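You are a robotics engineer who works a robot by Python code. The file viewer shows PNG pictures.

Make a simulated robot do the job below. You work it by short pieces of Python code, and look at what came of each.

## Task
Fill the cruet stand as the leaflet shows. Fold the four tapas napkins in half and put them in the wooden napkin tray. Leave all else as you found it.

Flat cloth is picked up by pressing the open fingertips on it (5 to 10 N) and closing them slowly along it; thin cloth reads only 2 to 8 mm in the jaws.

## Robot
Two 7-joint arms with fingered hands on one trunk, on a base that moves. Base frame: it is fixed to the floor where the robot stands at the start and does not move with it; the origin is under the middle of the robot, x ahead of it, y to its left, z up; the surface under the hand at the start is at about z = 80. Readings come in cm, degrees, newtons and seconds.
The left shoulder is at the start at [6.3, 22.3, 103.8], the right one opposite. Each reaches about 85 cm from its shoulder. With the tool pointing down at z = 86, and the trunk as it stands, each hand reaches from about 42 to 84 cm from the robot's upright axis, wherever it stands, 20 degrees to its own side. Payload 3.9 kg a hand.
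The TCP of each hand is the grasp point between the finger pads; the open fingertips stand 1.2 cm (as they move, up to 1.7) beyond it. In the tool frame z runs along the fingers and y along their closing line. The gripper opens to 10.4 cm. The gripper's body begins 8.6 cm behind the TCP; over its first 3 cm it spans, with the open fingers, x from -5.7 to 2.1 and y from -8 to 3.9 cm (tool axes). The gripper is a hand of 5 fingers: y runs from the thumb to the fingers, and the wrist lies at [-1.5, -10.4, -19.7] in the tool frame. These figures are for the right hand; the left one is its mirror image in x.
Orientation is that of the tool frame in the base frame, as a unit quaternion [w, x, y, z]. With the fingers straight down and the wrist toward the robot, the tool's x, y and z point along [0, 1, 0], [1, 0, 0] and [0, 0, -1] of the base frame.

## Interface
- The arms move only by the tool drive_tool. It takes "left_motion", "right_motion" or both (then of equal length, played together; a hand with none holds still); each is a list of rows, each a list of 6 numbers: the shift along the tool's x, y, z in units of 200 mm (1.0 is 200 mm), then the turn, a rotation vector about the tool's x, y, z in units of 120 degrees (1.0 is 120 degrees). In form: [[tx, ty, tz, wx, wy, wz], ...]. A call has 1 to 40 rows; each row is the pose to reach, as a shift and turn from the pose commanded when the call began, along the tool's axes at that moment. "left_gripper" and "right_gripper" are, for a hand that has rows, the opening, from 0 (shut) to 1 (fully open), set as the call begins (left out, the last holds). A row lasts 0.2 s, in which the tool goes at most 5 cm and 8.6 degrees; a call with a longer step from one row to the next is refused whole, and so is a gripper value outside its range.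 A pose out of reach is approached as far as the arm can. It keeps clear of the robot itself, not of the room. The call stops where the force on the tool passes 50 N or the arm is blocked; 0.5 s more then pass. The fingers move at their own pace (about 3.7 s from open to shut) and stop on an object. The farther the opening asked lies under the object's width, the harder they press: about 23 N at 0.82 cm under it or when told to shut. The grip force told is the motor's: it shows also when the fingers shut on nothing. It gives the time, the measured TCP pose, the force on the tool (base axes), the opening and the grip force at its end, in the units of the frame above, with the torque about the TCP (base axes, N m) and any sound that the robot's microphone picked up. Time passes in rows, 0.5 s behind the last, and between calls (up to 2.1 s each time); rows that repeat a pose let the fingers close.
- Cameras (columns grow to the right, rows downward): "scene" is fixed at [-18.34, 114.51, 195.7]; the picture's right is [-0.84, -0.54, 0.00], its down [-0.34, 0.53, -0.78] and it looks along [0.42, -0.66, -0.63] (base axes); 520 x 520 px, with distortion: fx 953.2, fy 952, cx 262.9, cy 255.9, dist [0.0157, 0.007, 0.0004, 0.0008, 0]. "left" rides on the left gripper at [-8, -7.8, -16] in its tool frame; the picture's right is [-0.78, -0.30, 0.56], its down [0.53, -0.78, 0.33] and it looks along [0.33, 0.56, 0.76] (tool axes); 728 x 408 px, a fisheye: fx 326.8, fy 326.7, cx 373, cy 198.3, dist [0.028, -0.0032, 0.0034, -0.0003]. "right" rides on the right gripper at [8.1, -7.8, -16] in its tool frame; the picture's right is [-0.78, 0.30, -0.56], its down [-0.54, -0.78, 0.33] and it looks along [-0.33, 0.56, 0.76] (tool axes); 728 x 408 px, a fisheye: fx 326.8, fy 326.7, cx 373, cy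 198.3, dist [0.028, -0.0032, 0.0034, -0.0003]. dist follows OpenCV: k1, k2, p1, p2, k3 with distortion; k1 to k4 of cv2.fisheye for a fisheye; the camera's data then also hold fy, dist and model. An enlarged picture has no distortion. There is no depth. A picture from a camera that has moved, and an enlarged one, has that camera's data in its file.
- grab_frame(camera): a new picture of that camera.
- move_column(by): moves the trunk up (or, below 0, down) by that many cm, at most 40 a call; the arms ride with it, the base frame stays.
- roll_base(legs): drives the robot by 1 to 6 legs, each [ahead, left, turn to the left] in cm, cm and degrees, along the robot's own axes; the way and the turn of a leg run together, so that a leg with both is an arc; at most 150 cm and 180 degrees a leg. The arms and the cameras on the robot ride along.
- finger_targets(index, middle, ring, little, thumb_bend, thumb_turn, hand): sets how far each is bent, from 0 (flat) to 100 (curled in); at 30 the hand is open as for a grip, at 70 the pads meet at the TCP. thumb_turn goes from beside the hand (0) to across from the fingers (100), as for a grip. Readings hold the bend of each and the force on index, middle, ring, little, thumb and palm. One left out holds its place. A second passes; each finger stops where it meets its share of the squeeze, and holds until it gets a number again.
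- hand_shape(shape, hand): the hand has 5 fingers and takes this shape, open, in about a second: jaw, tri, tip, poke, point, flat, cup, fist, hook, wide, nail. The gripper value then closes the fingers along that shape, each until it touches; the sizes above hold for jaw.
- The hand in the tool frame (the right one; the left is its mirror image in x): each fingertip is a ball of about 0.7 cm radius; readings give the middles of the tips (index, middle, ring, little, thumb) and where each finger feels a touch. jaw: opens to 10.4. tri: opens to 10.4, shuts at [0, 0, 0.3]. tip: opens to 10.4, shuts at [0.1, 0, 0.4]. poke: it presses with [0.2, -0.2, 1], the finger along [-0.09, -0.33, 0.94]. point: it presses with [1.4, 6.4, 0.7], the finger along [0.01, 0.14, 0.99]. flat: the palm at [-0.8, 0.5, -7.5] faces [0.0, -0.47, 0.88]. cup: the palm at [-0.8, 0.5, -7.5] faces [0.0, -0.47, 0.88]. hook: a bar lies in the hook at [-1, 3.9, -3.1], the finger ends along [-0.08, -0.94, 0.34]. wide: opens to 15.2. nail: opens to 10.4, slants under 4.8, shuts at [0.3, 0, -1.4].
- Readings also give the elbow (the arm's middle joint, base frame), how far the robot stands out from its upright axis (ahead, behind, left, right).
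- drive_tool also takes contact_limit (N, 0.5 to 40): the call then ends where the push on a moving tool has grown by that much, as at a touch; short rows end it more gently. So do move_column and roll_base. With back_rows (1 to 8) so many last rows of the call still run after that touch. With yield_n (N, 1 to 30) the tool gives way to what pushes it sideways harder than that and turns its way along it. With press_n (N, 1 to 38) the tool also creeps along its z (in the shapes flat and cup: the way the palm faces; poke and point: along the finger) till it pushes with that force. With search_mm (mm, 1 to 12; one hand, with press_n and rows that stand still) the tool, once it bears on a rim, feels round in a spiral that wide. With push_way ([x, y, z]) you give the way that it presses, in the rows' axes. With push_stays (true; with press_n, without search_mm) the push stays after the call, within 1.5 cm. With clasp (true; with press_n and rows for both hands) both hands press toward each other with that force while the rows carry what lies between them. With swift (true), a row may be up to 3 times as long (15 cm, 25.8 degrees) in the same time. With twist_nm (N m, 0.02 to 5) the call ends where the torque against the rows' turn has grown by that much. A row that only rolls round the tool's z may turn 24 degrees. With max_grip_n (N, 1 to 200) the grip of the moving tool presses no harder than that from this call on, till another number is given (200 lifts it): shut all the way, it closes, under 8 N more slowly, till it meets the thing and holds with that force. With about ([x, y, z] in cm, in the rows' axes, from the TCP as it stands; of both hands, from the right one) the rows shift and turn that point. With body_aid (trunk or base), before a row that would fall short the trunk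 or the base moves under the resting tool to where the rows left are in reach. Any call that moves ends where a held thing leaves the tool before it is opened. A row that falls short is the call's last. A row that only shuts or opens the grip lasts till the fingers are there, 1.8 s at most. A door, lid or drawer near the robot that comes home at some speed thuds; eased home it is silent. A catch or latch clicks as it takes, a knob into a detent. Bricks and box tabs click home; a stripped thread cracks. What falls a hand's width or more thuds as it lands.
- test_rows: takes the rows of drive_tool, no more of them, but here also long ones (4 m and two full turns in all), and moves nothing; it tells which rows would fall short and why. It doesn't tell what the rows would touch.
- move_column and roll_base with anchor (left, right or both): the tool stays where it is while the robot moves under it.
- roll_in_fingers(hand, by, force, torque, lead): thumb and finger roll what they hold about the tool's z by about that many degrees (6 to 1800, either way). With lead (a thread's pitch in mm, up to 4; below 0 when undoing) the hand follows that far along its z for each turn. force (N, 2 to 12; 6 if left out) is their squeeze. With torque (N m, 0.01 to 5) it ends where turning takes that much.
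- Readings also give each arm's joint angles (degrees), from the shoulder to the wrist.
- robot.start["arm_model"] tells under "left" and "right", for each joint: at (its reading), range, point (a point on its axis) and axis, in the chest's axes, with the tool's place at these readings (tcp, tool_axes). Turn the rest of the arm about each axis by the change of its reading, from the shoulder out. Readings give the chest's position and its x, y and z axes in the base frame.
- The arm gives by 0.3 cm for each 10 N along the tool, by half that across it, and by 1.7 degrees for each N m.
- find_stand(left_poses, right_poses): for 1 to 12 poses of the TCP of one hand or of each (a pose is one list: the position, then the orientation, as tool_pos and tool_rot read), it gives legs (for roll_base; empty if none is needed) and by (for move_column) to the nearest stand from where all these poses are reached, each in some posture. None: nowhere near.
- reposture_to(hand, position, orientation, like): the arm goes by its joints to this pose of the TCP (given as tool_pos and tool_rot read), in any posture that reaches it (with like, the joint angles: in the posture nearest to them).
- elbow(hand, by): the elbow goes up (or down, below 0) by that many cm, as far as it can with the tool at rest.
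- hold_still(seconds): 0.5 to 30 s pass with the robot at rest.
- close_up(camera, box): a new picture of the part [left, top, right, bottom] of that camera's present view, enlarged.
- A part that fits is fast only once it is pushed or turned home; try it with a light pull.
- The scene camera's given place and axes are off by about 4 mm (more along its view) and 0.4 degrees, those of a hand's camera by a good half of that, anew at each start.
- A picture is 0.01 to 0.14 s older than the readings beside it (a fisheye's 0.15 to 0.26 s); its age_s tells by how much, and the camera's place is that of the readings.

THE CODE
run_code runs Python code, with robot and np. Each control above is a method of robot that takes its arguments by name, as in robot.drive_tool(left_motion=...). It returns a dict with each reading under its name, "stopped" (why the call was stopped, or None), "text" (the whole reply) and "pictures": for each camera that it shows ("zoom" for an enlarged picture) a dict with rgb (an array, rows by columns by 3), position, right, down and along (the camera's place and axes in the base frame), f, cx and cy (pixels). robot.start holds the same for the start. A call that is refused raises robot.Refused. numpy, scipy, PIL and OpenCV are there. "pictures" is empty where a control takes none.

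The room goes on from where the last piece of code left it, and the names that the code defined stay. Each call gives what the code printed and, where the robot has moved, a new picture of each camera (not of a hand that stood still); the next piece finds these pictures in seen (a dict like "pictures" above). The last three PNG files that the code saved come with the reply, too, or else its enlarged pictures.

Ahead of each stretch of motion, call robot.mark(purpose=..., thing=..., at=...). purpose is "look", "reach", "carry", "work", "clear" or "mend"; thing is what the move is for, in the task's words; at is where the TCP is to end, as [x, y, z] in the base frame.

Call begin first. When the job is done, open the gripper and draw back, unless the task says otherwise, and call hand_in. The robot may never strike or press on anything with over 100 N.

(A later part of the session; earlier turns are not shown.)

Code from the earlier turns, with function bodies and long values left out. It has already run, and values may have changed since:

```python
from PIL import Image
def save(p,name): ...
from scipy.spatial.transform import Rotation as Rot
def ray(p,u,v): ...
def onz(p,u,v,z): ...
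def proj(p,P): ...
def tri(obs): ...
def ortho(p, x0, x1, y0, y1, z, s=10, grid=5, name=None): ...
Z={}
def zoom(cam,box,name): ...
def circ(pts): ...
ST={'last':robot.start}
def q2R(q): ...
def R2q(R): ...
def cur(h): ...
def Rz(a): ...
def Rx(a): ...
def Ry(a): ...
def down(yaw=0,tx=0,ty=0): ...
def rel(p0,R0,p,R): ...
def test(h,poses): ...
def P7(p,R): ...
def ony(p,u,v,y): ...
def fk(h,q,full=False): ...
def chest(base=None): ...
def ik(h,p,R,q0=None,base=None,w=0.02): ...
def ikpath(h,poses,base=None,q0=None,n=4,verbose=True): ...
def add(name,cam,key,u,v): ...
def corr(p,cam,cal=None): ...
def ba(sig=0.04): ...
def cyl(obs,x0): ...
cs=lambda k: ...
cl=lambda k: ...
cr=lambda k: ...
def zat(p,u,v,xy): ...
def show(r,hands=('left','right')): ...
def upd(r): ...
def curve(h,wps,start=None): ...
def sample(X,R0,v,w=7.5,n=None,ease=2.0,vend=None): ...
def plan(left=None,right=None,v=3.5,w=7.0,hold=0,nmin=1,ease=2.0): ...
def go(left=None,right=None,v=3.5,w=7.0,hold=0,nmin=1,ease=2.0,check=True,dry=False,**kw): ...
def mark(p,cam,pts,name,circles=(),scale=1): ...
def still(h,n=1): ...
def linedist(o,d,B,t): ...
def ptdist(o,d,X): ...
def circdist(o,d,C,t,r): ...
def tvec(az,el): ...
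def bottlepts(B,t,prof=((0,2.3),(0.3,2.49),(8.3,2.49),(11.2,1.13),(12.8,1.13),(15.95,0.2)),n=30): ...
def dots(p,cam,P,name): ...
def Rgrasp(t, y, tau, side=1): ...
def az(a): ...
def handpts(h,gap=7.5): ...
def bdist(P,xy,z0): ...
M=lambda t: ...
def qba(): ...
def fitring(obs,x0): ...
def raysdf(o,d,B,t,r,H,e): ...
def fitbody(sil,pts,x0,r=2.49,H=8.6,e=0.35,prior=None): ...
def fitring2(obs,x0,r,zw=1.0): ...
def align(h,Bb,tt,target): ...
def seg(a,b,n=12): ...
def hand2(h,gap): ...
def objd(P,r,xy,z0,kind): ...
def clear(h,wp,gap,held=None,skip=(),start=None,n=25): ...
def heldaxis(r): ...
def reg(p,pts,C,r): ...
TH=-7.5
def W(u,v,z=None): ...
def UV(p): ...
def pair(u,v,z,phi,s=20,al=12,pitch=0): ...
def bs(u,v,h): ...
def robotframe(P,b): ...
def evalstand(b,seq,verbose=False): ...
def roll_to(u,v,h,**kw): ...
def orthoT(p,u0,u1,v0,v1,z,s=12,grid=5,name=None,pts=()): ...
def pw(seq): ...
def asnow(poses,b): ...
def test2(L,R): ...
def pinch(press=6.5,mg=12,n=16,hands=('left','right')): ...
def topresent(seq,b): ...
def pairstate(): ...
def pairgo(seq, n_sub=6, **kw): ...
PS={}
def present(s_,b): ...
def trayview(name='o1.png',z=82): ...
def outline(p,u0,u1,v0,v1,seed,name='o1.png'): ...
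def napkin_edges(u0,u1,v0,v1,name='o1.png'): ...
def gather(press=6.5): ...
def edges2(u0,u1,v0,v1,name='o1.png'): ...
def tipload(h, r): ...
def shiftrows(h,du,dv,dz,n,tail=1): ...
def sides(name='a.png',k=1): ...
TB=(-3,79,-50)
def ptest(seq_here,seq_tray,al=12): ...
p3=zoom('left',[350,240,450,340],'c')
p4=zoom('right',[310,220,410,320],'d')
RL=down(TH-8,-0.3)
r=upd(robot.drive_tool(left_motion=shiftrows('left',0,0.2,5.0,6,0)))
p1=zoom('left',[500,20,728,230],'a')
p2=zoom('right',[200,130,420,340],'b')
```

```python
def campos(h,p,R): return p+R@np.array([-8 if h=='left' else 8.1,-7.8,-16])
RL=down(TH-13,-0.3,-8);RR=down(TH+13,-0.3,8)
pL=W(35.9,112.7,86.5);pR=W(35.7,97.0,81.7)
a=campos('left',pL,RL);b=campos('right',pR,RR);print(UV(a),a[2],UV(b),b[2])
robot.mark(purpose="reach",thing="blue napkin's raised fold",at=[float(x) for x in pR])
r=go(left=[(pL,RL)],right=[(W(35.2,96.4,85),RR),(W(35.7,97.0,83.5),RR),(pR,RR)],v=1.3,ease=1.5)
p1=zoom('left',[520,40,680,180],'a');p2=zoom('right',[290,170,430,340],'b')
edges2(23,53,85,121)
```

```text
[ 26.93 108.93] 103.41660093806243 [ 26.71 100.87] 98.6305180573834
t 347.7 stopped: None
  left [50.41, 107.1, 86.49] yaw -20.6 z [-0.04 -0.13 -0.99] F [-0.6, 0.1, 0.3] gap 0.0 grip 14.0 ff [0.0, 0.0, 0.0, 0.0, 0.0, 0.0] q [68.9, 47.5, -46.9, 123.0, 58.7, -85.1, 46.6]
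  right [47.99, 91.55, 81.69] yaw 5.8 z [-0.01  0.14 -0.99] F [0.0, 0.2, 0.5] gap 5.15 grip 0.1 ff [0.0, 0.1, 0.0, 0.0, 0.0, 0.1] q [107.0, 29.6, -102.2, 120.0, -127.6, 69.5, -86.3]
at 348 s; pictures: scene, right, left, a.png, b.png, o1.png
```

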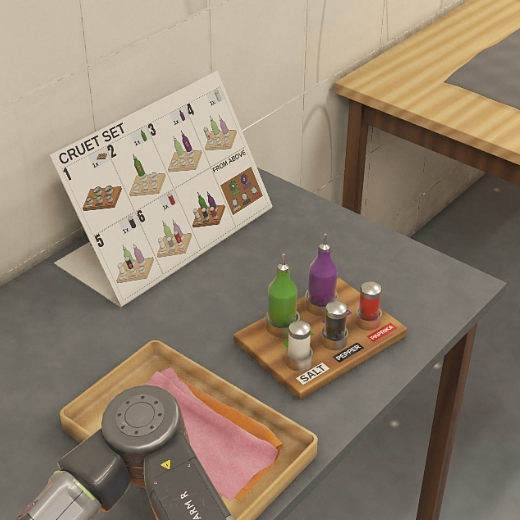

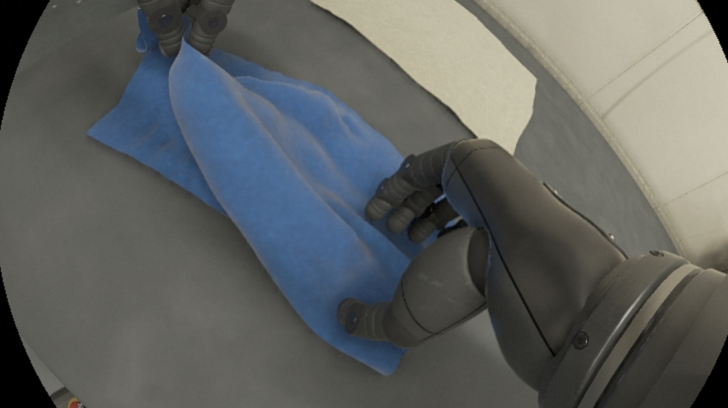

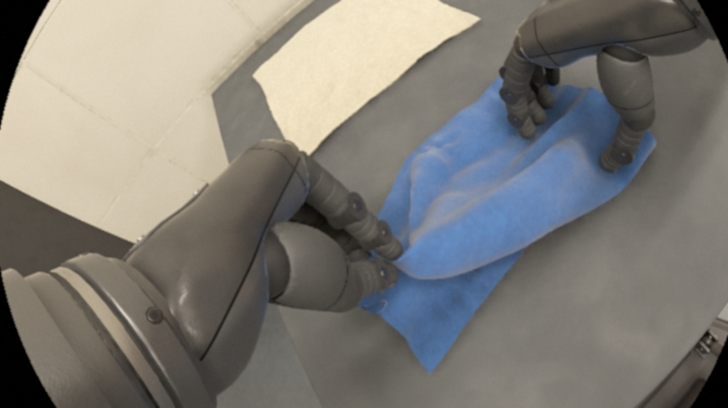

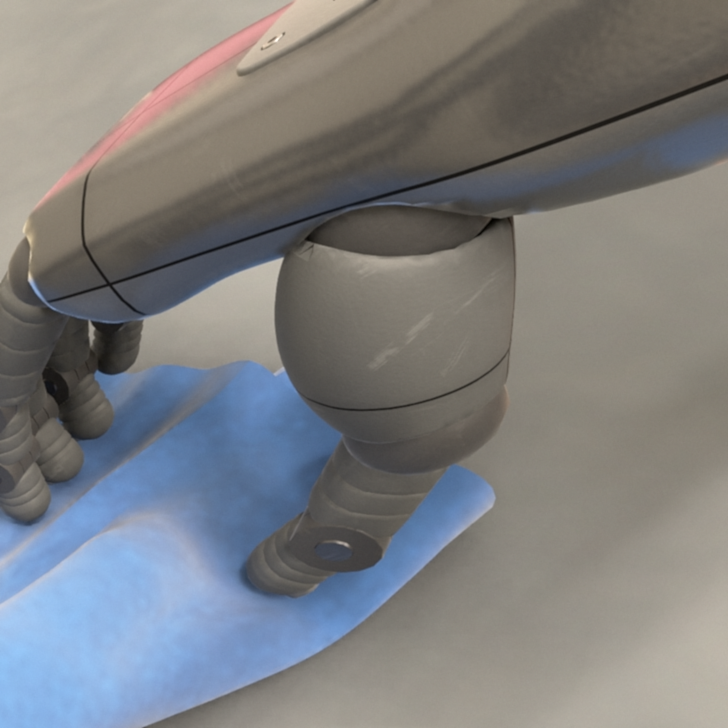

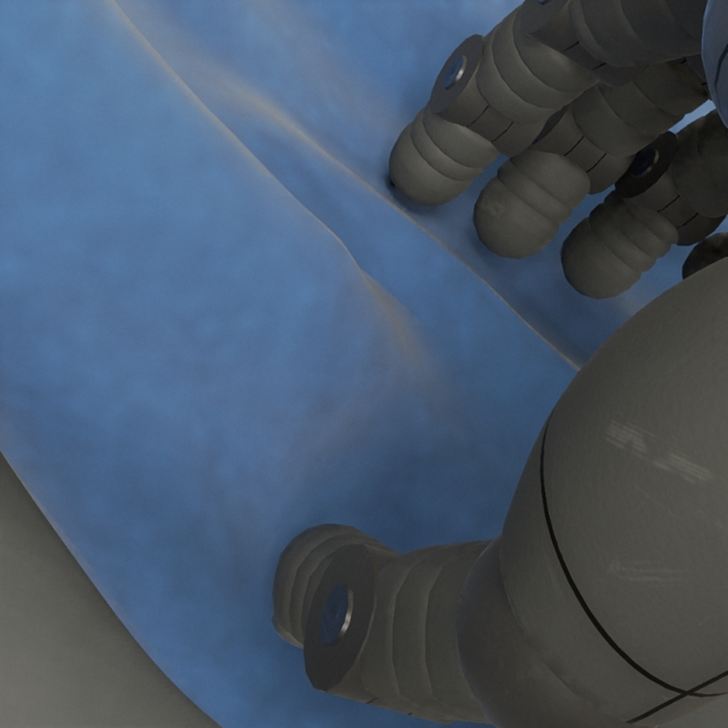

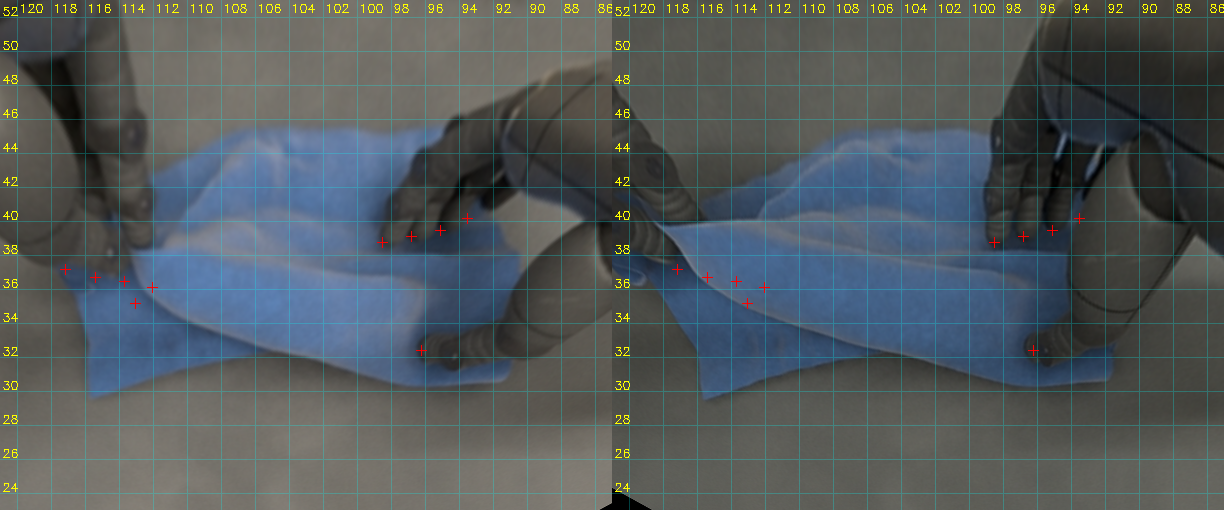

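```python
robot.mark(purpose="work",thing="pinch the blue napkin's fold",at=[float(x) for x in W(35.7,97.1,81.5)])
r=upd(robot.drive_tool(right_motion=shiftrows('right',0,0.1,-0.2,1,0)));show(r,['right'])
r=upd(robot.drive_tool(right_motion=[[0]*6]*2,right_gripper=0,max_grip_n=14));show(r,['right'])
p1=zoom('left',[480,70,640,200],'a');p2=zoom('right',[290,190,430,330],'b')
edges2(23,53,85,121)
```

```text
t 348.3 stopped: None
  right [48.02, 91.67, 81.48] yaw 5.8 z [-0.01  0.14 -0.99] F [-0.1, 0.3, 0.5] gap 5.15 grip 0.1 ff [0.0, 0.1, 0.0, 0.1, 0.1, 0.0] q [106.8, 29.3, -102.3, 119.8, -128.0, 69.5, -86.1]
t 351.0 stopped: None
  right [48.02, 91.68, 81.53] yaw 5.8 z [-0.01  0.14 -0.99] F [1.0, 1.0, 2.1] gap 0.0 grip 14.1 ff [0.0, 0.1, 0.0, 0.0, 0.0, 0.0] q [106.8, 29.3, -102.3, 119.8, -127.9, 69.5, -86.2]
at 351 s; pictures: scene, right, a.png, b.png, o1.png
```

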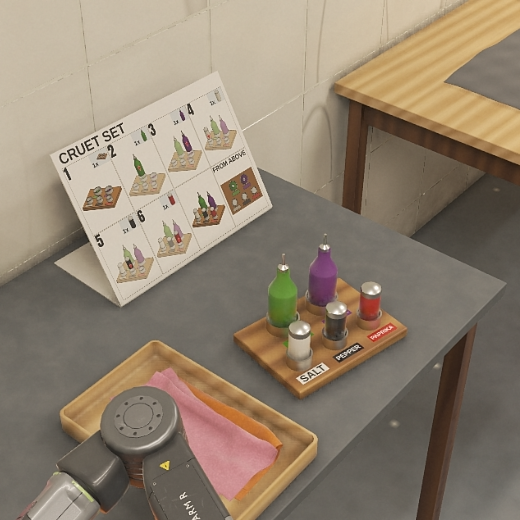

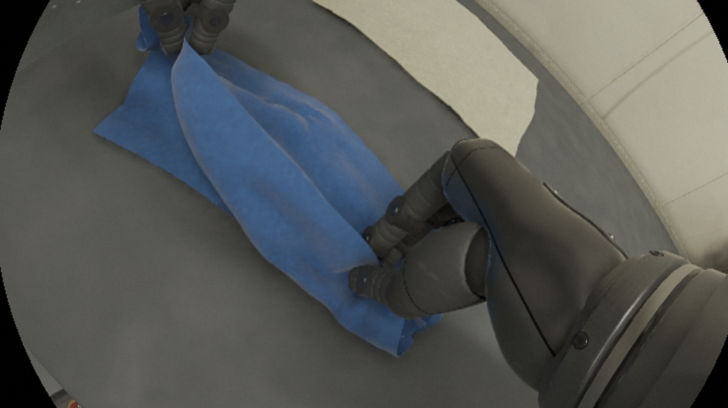

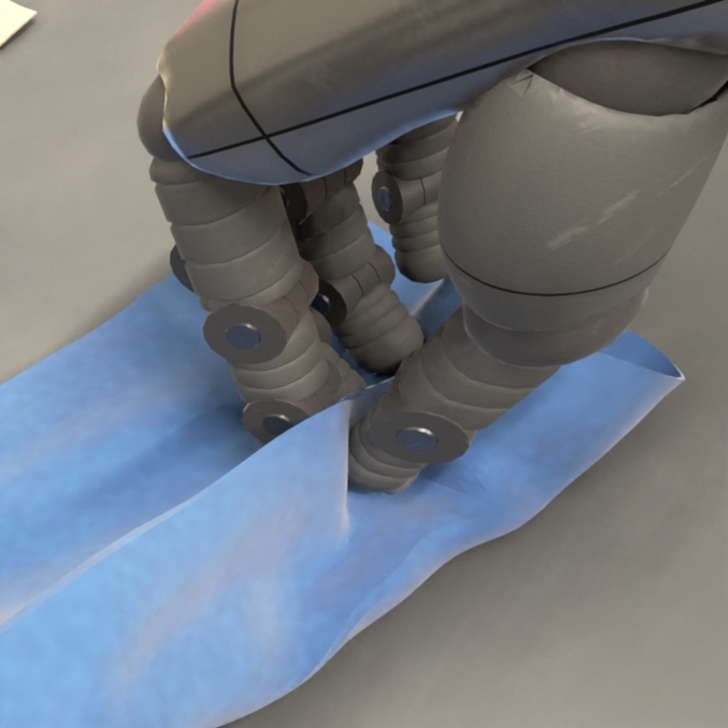

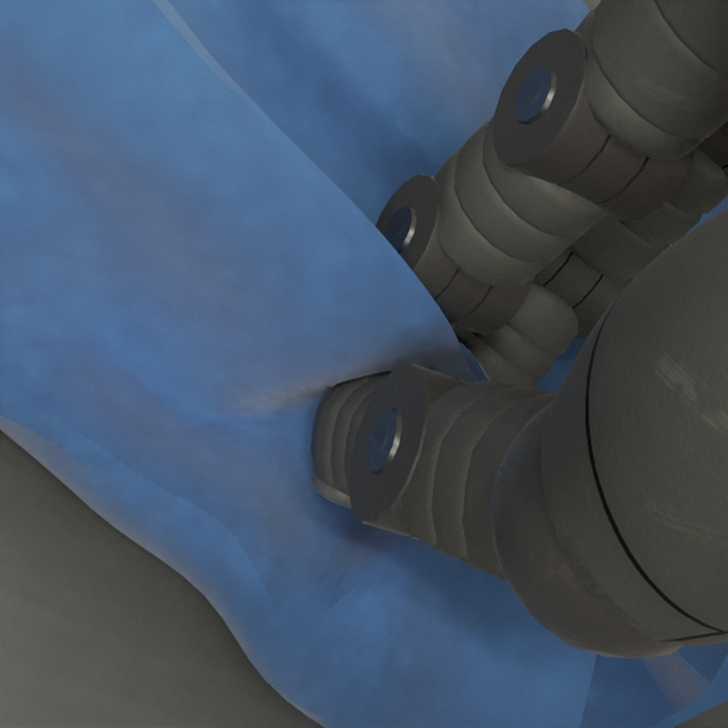

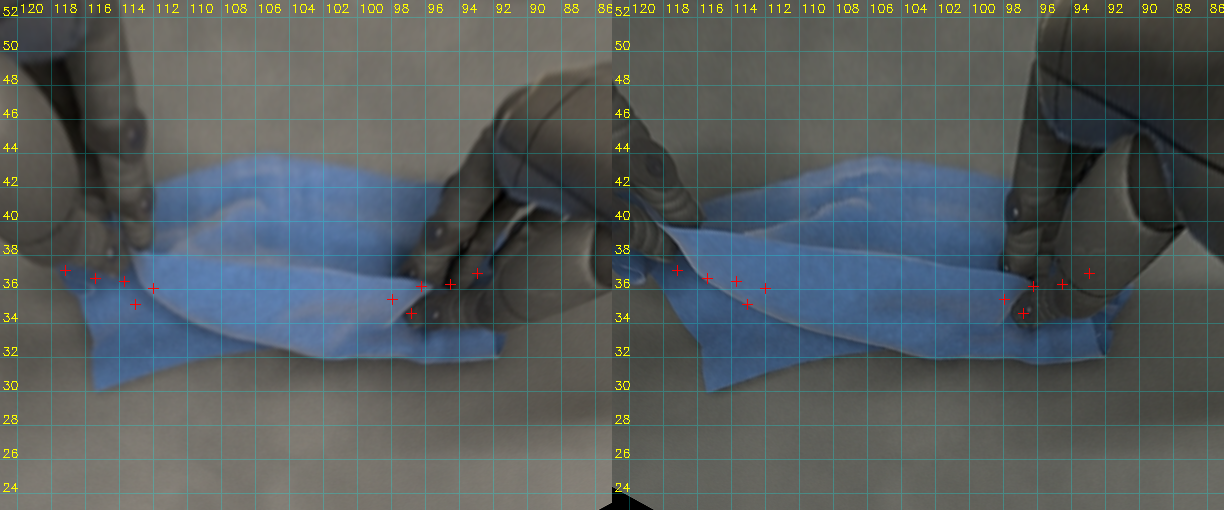

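```python
robot.mark(purpose="work",thing="lift the blue napkin by its middle so it folds in half",at=[float(x) for x in W(36,104.8,92)])
r=go(left=[(W(35.9,112.8,88),RL),(W(36,112.9,91),RL)],right=[(W(35.8,96.8,86.5),RR),(W(36,96.7,91),RR)],v=1.2,ease=1.5)
edges2(23,53,85,121)
p1=zoom('left',[380,20,700,340],'a');p2=zoom('right',[60,20,420,380],'b')
```

```text
t 353.4 stopped: None
  left [50.4, 107.21, 91.02] yaw -20.6 z [-0.04 -0.13 -0.99] F [-0.5, 0.1, 0.2] gap 0.0 grip 13.9 ff [0.1, 0.0, 0.0, 0.0, 0.0, 0.0] q [74.9, 46.0, -44.5, 121.8, 63.9, -90.6, 46.8]
  right [48.27, 91.15, 90.94] yaw 5.3 z [-0.01  0.14 -0.99] F [0.0, 1.0, 0.2] gap 0.0 grip 14.2 ff [0.1, 0.0, 0.0, 0.1, 0.0, 0.0] q [116.2, 31.1, -94.4, 119.0, -113.1, 73.9, -92.8]
at 354 s; pictures: scene, right, left, o1.png, a.png, b.png
```

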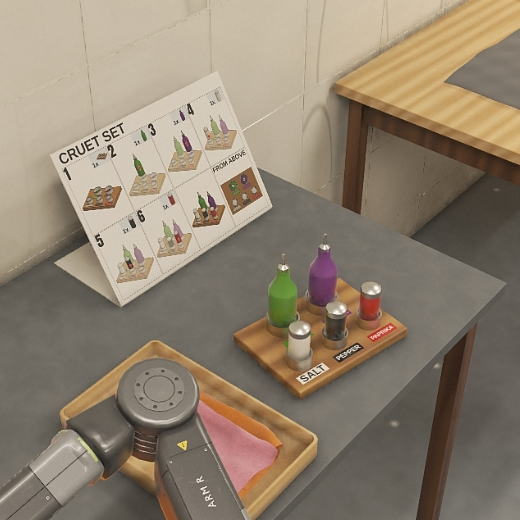

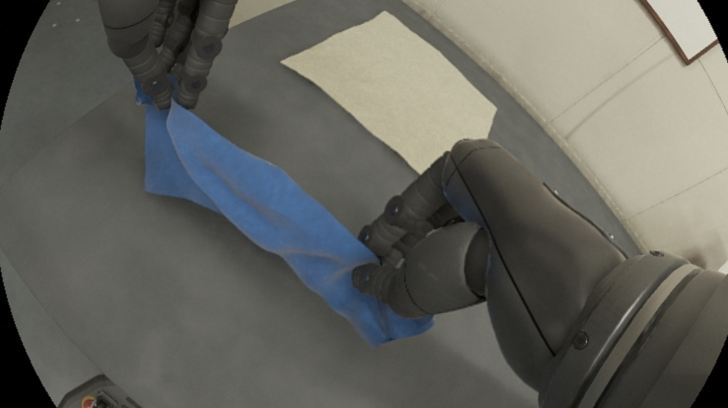

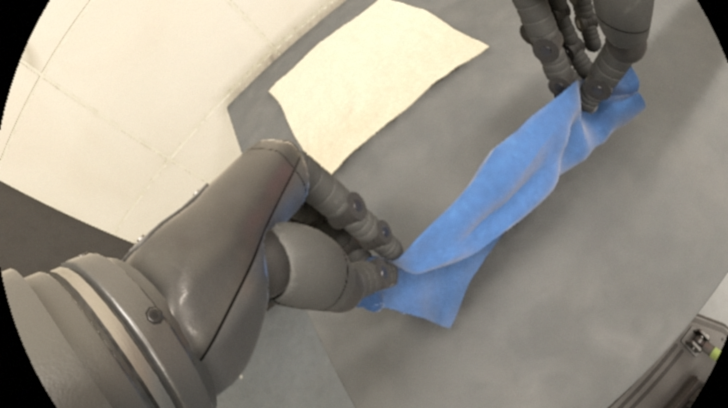

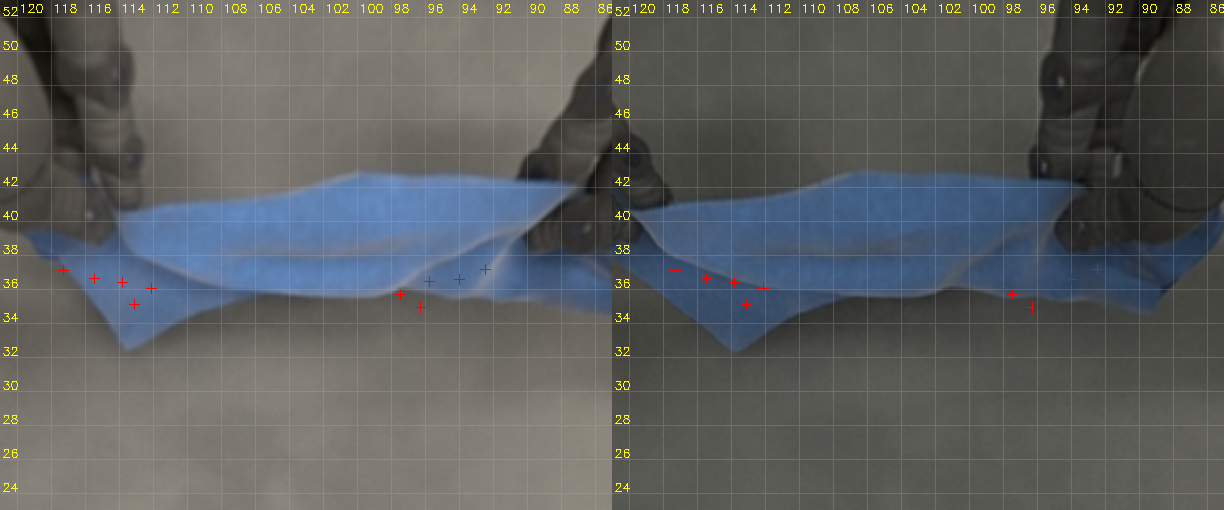

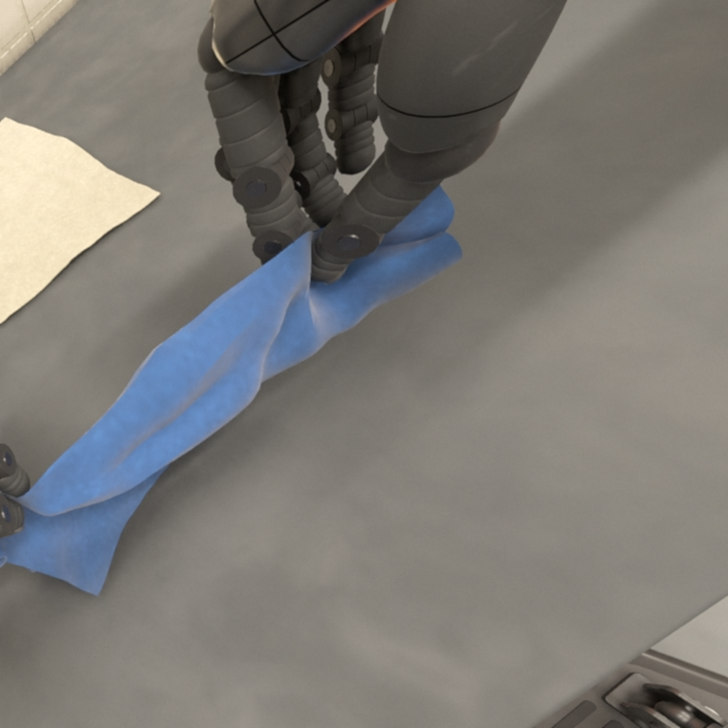

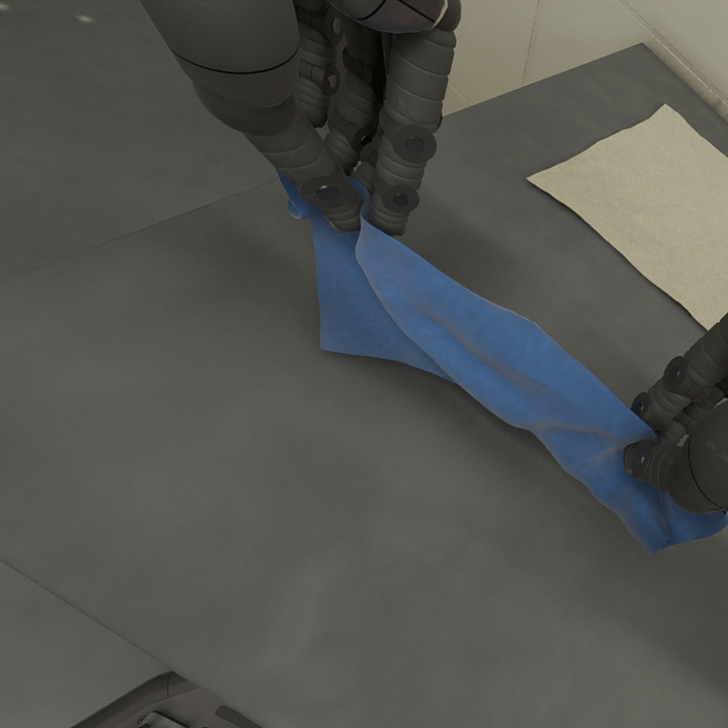

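```python
PS['lean']=8
def pair(u,v,z,phi,s=20,al=12,pitch=0):
    c=W(u,v,z);a=phi+TH;n=az(a+90);Rp_=Rot.from_rotvec(n*np.radians(pitch)).as_matrix();b=PS.get('lean',0)
    return (c+n*s/2,Rp_@down(a-al,0,-b)),(c-n*s/2,Rp_@down(a+al,0,b))
PS['tail']=[13,0];S=16.2
print(ptest([(36,104.8,96,0,S,13)],[(39.9,58,96,-87,S,13),(39.9,53,89,-90,S,13),(39.9,37.5,84.3,-90,S,13)]))
print(np.round(present((39.9,59,96,-87,S,13),TB),1))
```

```text
every row is in reach
left fingertips at the last pose, as now bent (base frame): [[65.5, 103.2, 84.0], [67.0, 104.2, 83.7], [68.3, 105.3, 83.9], [69.9, 106.1, 85.0], [65.6, 104.6, 83.9]]
right fingertips at the last pose, as now bent (base frame): [[55.2, 92.8, 84.2], [54.5, 91.0, 83.8], [53.5, 89.6, 83.9], [52.8, 88.1, 84.9], [53.9, 92.5, 84.0]]
[ 29.8 117.7  96.  -33.2  16.2  13. ]
at 354 s; pictures: scene
```

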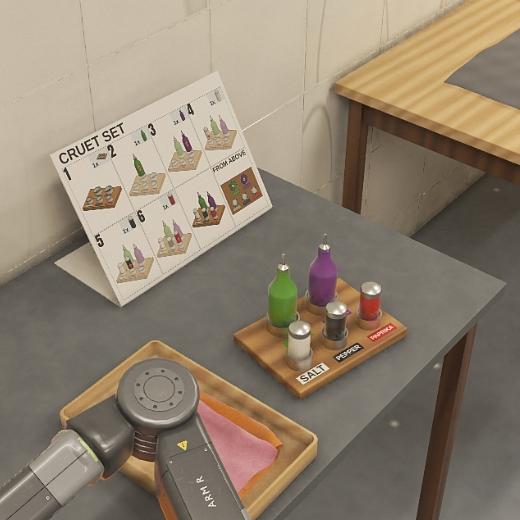

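```python
robot.mark(purpose="carry",thing="blue napkin to the napkin tray",at=[float(x) for x in W(39.9,51,98.5)])
pp=present((39.9,51.5,98.5,-89,S,13),TB);print(np.round(pp,1))
r=pairgo([(36,106,95,-8,S,13),pp],v=2.2,w=5,ease=3)
r=roll_to(*TB)
print(pairstate())
p=zoom('scene',[30,230,330,520],'a')
```

```text
[ 35.8 113.3  98.5 -35.2  16.2  13. ]
t 356.9 stopped: None
  left [55.8, 113.67, 98.5] yaw -55.6 z [-0.11 -0.09 -0.99] F [-1.0, -0.5, 0.0] gap 0.0 grip 14.0 ff [0.0, 0.0, 0.0, 0.0, 0.0, 0.0] q [84.6, 43.4, -37.0, 89.8, 91.0, -95.6, -7.4]
  right [44.85, 101.65, 98.51] yaw -29.6 z [ 0.07  0.12 -0.99] F [0.3, 1.0, 0.3] gap 0.0 grip 14.5 ff [0.1, 0.0, 0.0, 0.0, 0.0, 0.0] q [130.9, 0.9, -91.7, 100.9, -95.3, 98.7, -54.2]
base [6.99, 78.9, -57.8] uv [-3.37 79.14] -50.3
t 360.1 stopped: None
  left [54.09, 44.77, 98.44] yaw -109.4 z [-0.14  0.04 -0.99] F [-1.0, 0.8, 0.6] gap 0.0 grip 14.5 ff [0.0, 0.0, 0.1, 0.0, 0.0, 0.1] q [84.6, 43.4, -37.0, 89.8, 90.9, -95.6, -7.3]
  right [37.94, 46.59, 98.45] yaw -83.5 z [ 0.14  0.01 -0.99] F [1.3, 0.0, 0.3] gap 0.0 grip 13.7 ff [0.0, 0.0, 0.1, 0.1, 0.0, 0.0] q [130.8, 0.9, -91.6, 101.0, -95.3, 98.7, -54.3]
(np.float64(39.658898835503926), np.float64(51.29536400256134), np.float64(98.445), np.float64(-88.92973457773259), np.float64(16.252230616133904))
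at 360 s; pictures: scene, right, left, a.png
```

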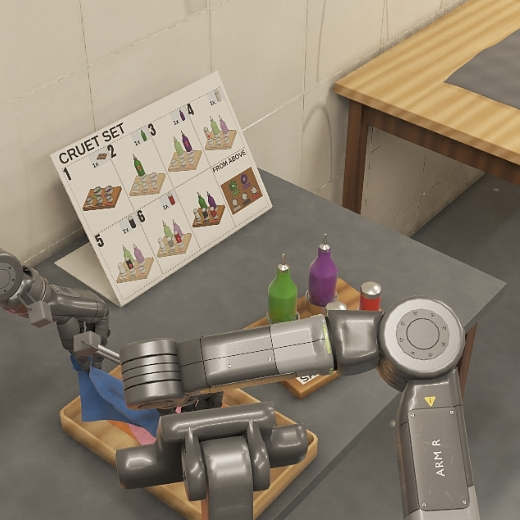

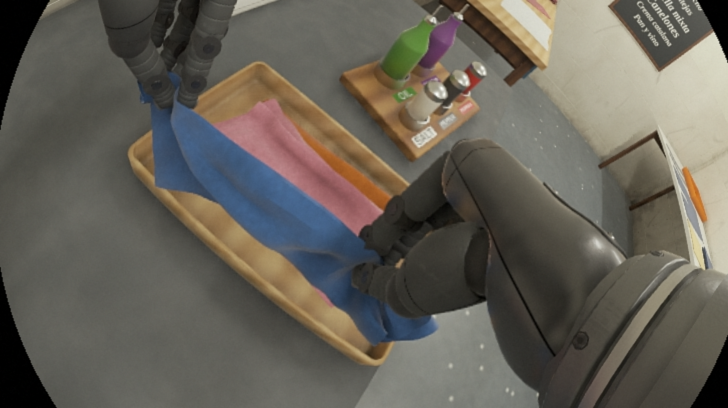

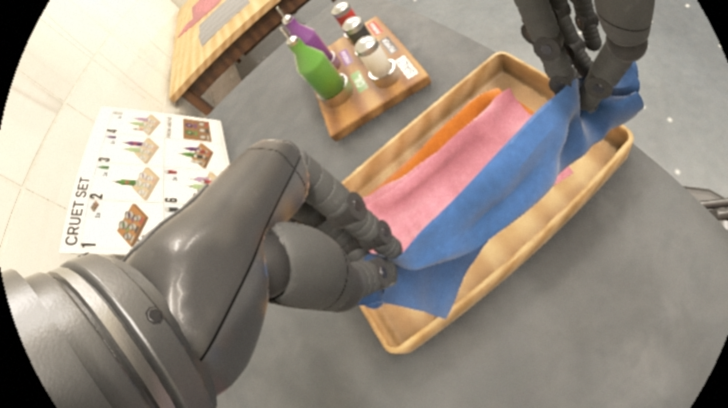

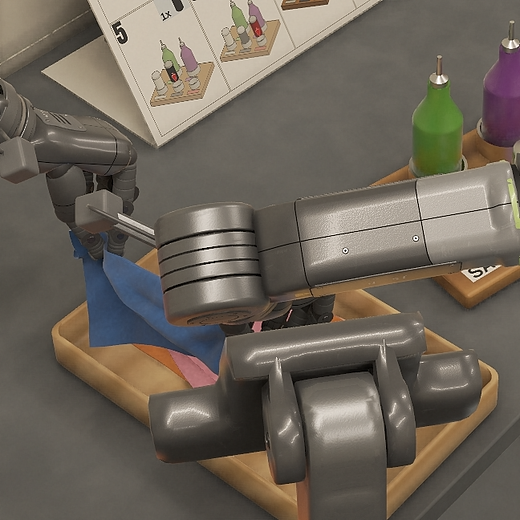

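```python
p=zoom('scene',[60,350,170,460],'a');p1=zoom('left',[430,40,680,330],'b');p2=zoom('right',[260,200,460,380],'c')
```

```text
at 361 s; pictures: a.png, b.png, c.png
```

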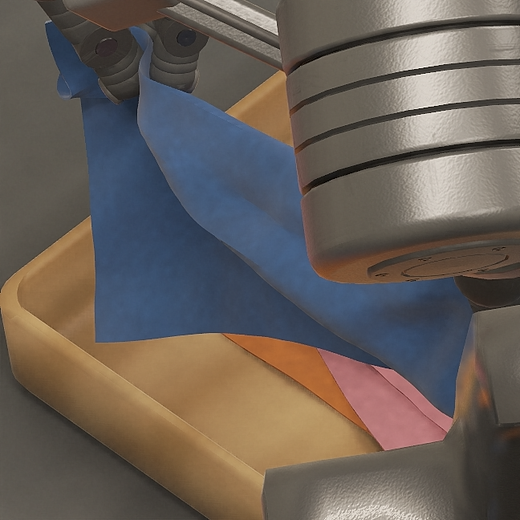

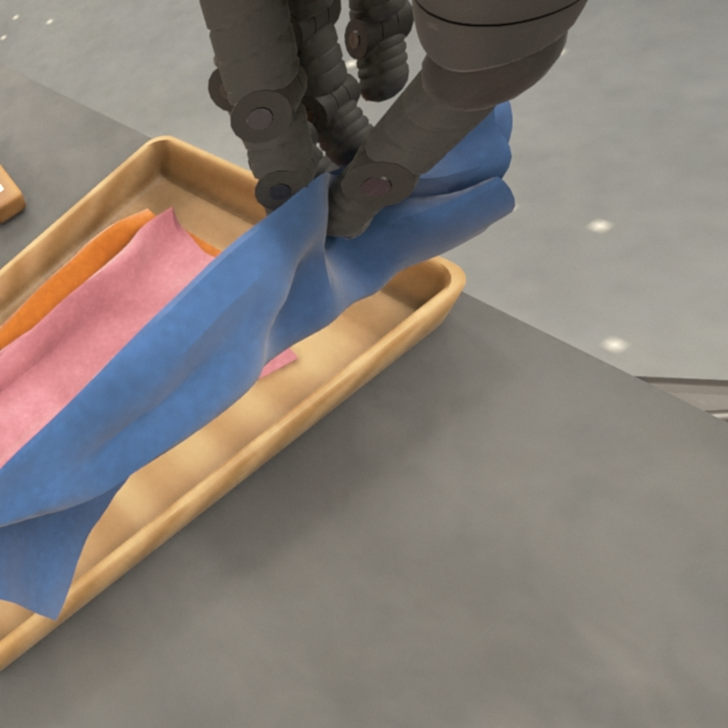

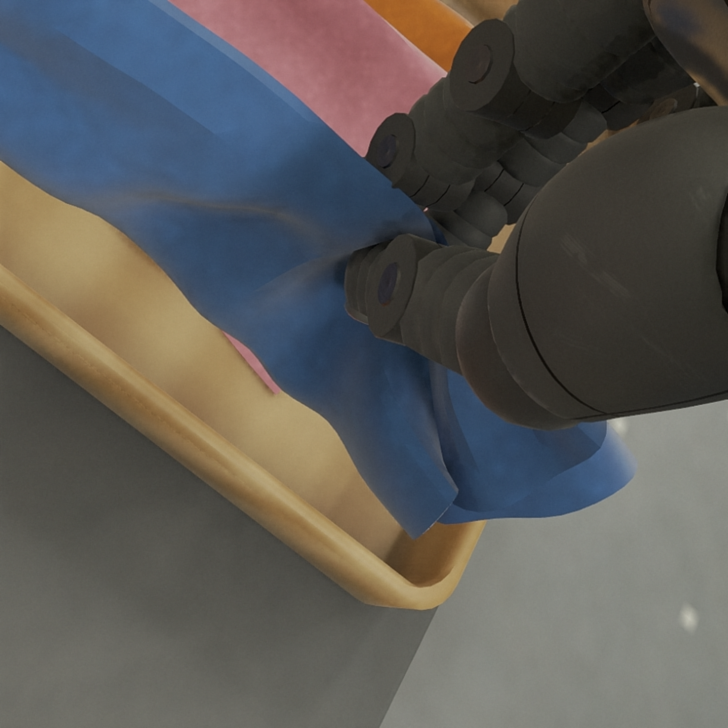

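```python
for phi in (-89,-80,-70):
    L,R=pw([(39.7,58,97,phi,S,13),(39.7,63,91,phi,S,13),(39.7,63.5,83,phi,S,13)]);print(phi,test2(L,R)[:200])
gl=corr(robot.grab_frame(camera='left')['pictures']['left'],'left');gr=corr(robot.grab_frame(camera='right')['pictures']['right'],'right');gs=corr(Z['a'],'scene')
X,e=tri([(gl,447,317),(gr,157,187),(gs,96,342)]);print('near-left corner',UV(X),X[2],e)
```

```text
-89 every row is in reach
left fingertips at the last pose, as now bent (base frame): [[54.9, 57.0, 82.7], [56.6, 56.3, 82.4], [58.3, 56.0, 82.6], [59.9, 55.2, 83.7], [56.0, 57.6, 82.6]]
right fingertips 
-80 every row is in reach
left fingertips at the last pose, as now bent (base frame): [[54.9, 58.1, 82.7], [56.8, 57.7, 82.4], [58.4, 57.6, 82.6], [60.1, 57.1, 83.7], [56.0, 58.9, 82.6]]
right fingertips 
-70 every row is in reach
left fingertips at the last pose, as now bent (base frame): [[54.8, 59.3, 82.7], [56.6, 59.3, 82.4], [58.3, 59.5, 82.6], [60.0, 59.3, 83.7], [55.7, 60.3, 82.6]]
right fingertips 
near-left corner [48.  54.5] 88.02600493385408 [0.167814742720769, 0.23780028242399395, 0.3886183677673442]
at 361 s; pictures: scene
```

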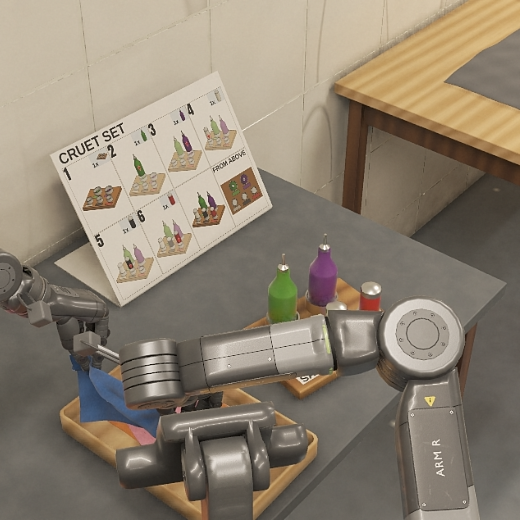

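```python
robot.mark(purpose="mend",thing="rest the blue napkin's right end to free its caught edge",at=[float(x) for x in W(31.8,63,82.4)])
L,R=pw([(39.7,57,97.5,-86,S,13),(39.7,62.5,93,-82,S,13),(39.7,64,88,-82,S,13)])
Lf,Rf=pair(39.7,64,86.3,-82,15.6,13)[0],pair(39.7,64,82.5,-82,15.6,13)[1]
r=go(left=L+[Lf],right=R+[Rf],v=2.0,w=5,ease=3)
p1=zoom('left',[440,40,680,240],'b');p2=zoom('right',[270,190,470,370],'c')
```

```text
t 364.8 stopped: None
  left [55.57, 58.37, 86.32] yaw -102.6 z [-0.14  0.03 -0.99] F [0.2, 0.7, 0.0] gap 0.0 grip 13.6 ff [0.1, 0.0, 0.0, 0.0, 0.0, 0.0] q [46.3, 75.6, -24.2, 115.6, 99.4, -71.1, -10.7]
  right [39.96, 58.19, 82.54] yaw -76.7 z [ 0.14  0.03 -0.99] F [0.4, -0.1, 2.4] gap 0.0 grip 13.8 ff [0.0, 0.0, 0.0, 0.0, 0.1, 0.0] q [107.2, -16.7, -96.9, 104.2, -115.6, 103.8, -39.2]
at 365 s; pictures: scene, right, left, b.png, c.png
```

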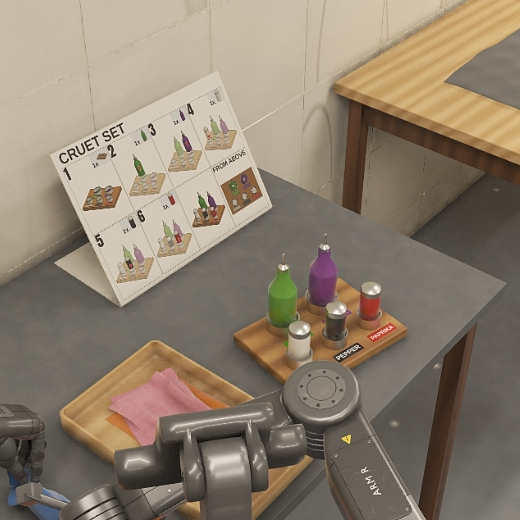

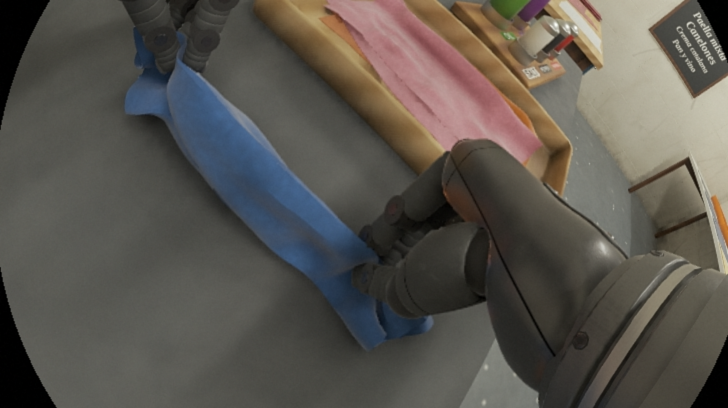

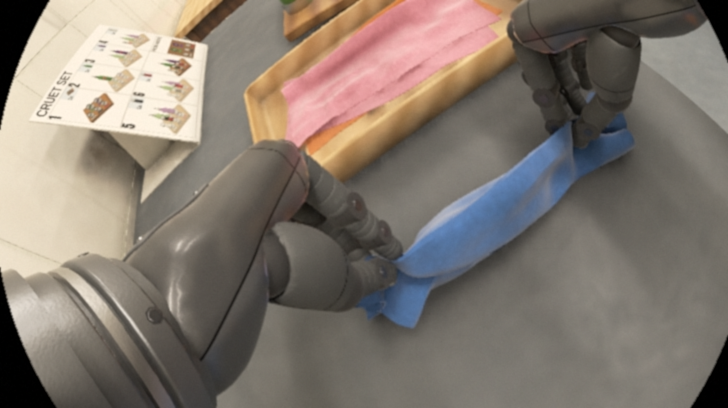

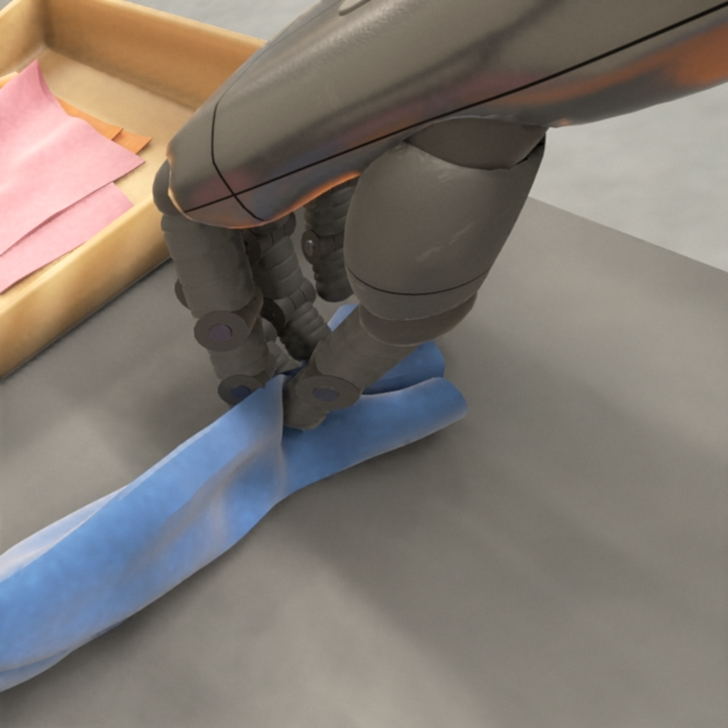

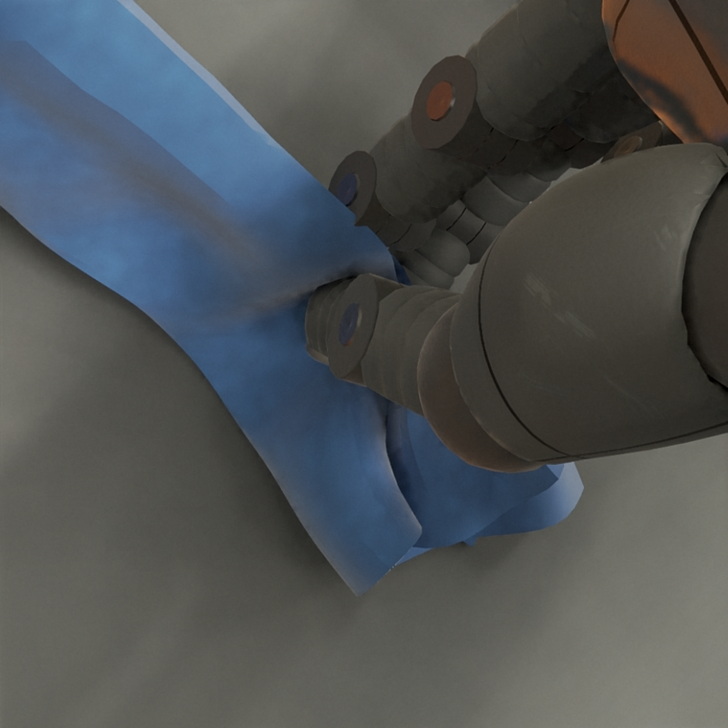

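```python
RR=cur('right')[1]
r=upd(robot.drive_tool(right_motion=[[0]*6],right_gripper=0.25));show(r,['right'])
p1=zoom('left',[510,80,650,200],'a')
r=upd(robot.drive_tool(right_motion=shiftrows('right',0.9,0.15,1.1,3,0)));show(r,['right'])
p1=zoom('left',[510,80,650,200],'b');p2=zoom('right',[290,200,450,350],'c')
```

```text
t 366.0 stopped: None
  right [39.95, 58.23, 82.49] yaw -76.5 z [ 0.13  0.03 -0.99] F [0.2, 0.3, 0.7] gap 2.67 grip 0.0 ff [0.0, 0.0, 0.1, 0.1, 0.0, 0.1] q [107.3, -16.7, -97.0, 104.2, -115.5, 103.7, -39.1]
t 367.0 stopped: None
  right [40.82, 58.3, 83.64] yaw -76.5 z [ 0.13  0.03 -0.99] F [0.1, 0.4, 0.6] gap 2.67 grip 0.1 ff [0.1, 0.0, 0.1, 0.1, 0.0, 0.0] q [108.3, -17.4, -95.6, 102.2, -114.6, 103.9, -40.9]
at 367 s; pictures: scene, right, a.png, b.png, c.png
```

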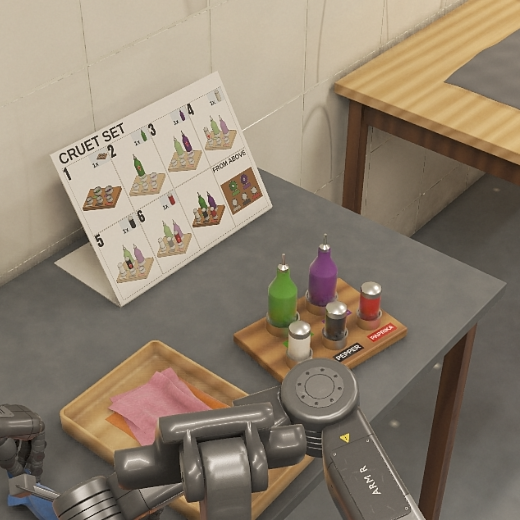

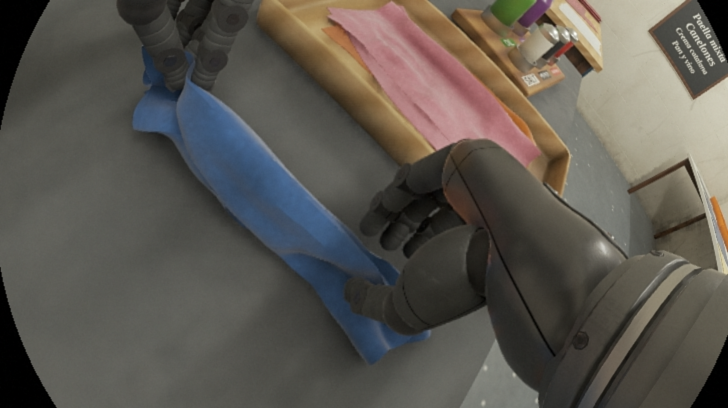

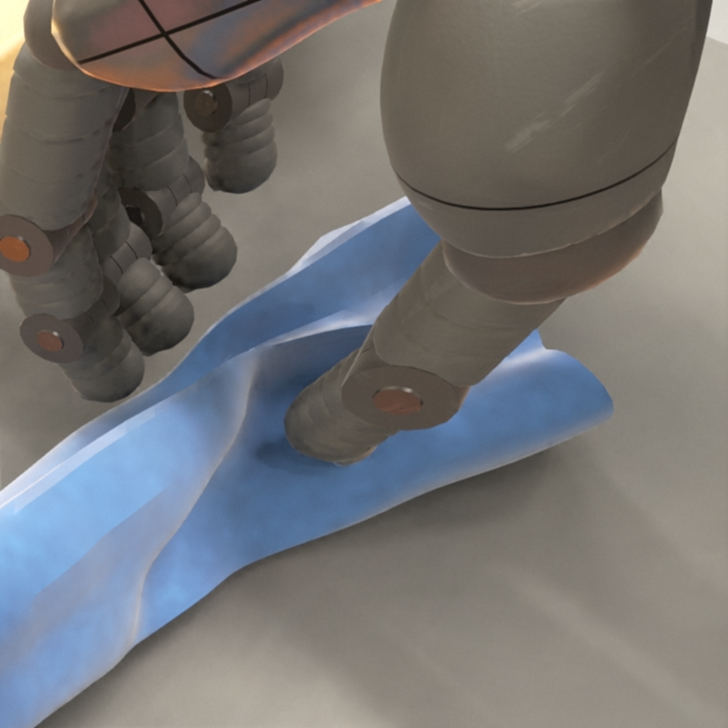

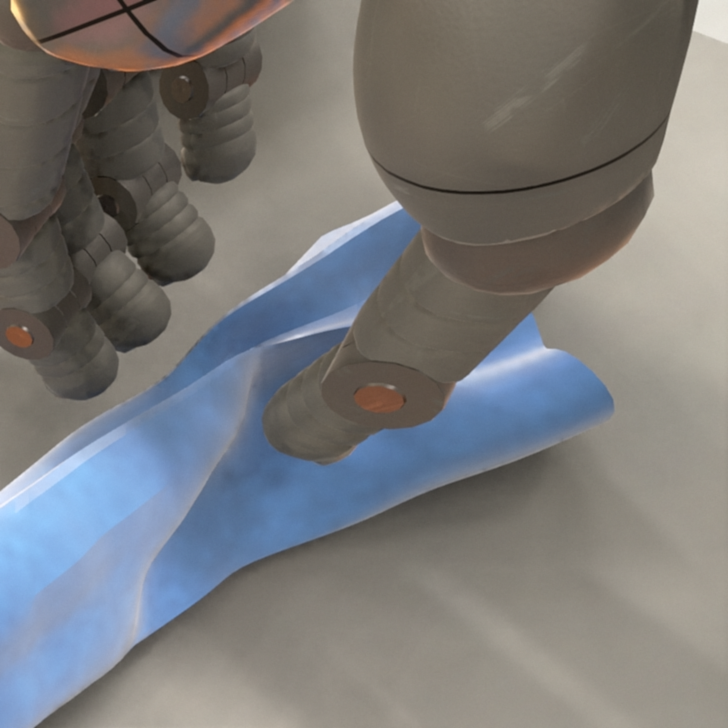

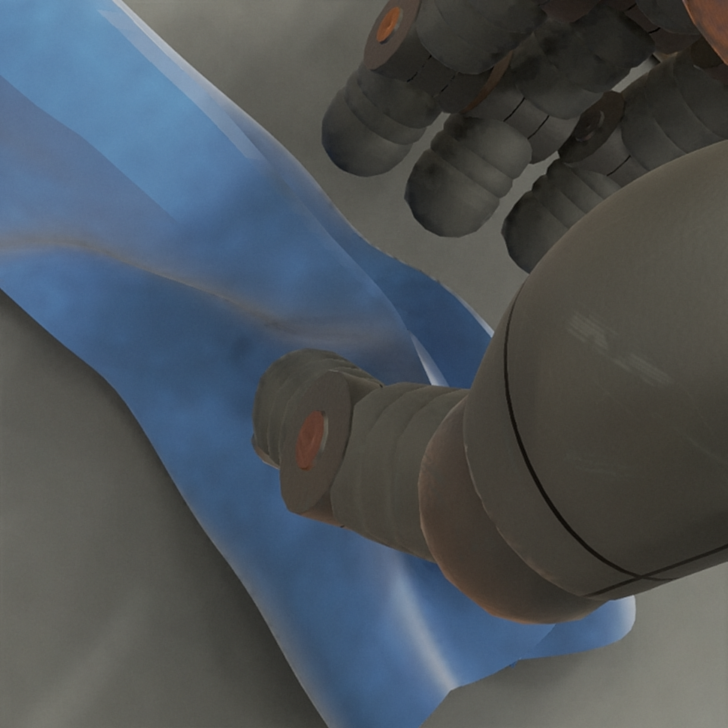

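```python
B=corr(Z['b'],'left');C=corr(Z['c'],'right')
for a,b in [((255,350),(412,335)),((130,410),(262,160)),((140,425),(255,165)),((145,590),(60,240))]:
    X,e=tri([(B,*a),(C,*b)]);p0,R0=cur('right');print(UV(X),round(X[2],2),np.round(e,2),'tool',np.round(R0.T@(X-p0),2))
print(UV(cur('right')[0]),ST['last']['right_fingertips'])
```

```text
[31.78 63.4 ] 83.65 [0.1 0.1] tool [-0.9  -0.64 -0.14]
[35.08 64.29] 85.78 [0.03 0.03] tool [ 2.75 -0.28 -1.78]
[35.1 64.5] 85.73 [0.08 0.08] tool [ 2.84 -0.47 -1.71]
[36.1  65.91] 82.77 [0.18 0.18] tool [ 3.87 -1.44  1.41]
[32.86 63.13] [[0.57, 1.94, 0.33], [-1.15, 1.98, 0.43], [-2.85, 2.0, -0.03], [-4.26, 2.18, -1.15], [-0.04, -2.12, 0.27]]
at 367 s; pictures: none, as the robot has not moved
```

```python
robot.mark(purpose="mend",thing="pinch only the blue napkin's crest",at=[float(x) for x in W(33.1,63.6,83.4)])
r=upd(robot.drive_tool(right_motion=[[0.1/20,-0.2/20,0.12/20,0,0,0],[0.2/20,-0.4/20,0.25/20,0,0,0]]+[[0.2/20,-0.4/20,0.25/20,0,0,0]]*5,right_gripper=0,max_grip_n=14));show(r,['right'])
p1=zoom('left',[510,80,650,200],'a')
pl_,pr_=cur('left')[0],cur('right')[0];print(np.linalg.norm(pl_-pr_),pairstate())
```

```text
t 368.9 stopped: None
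  right [40.97, 58.69, 83.42] yaw -76.5 z [ 0.13  0.03 -0.99] F [0.5, 0.2, 0.7] gap 0.0 grip 14.1 ff [0.0, 0.0, 0.0, 0.1, 0.0, 0.1] q [108.1, -18.2, -95.8, 101.7, -114.7, 103.9, -40.6]
14.859037653899392 (np.float64(40.201821123992495), np.float64(64.33276636609457), np.float64(84.87), np.float64(-83.71887523513128), np.float64(14.859037653899392))
at 369 s; pictures: scene, right, a.png
```

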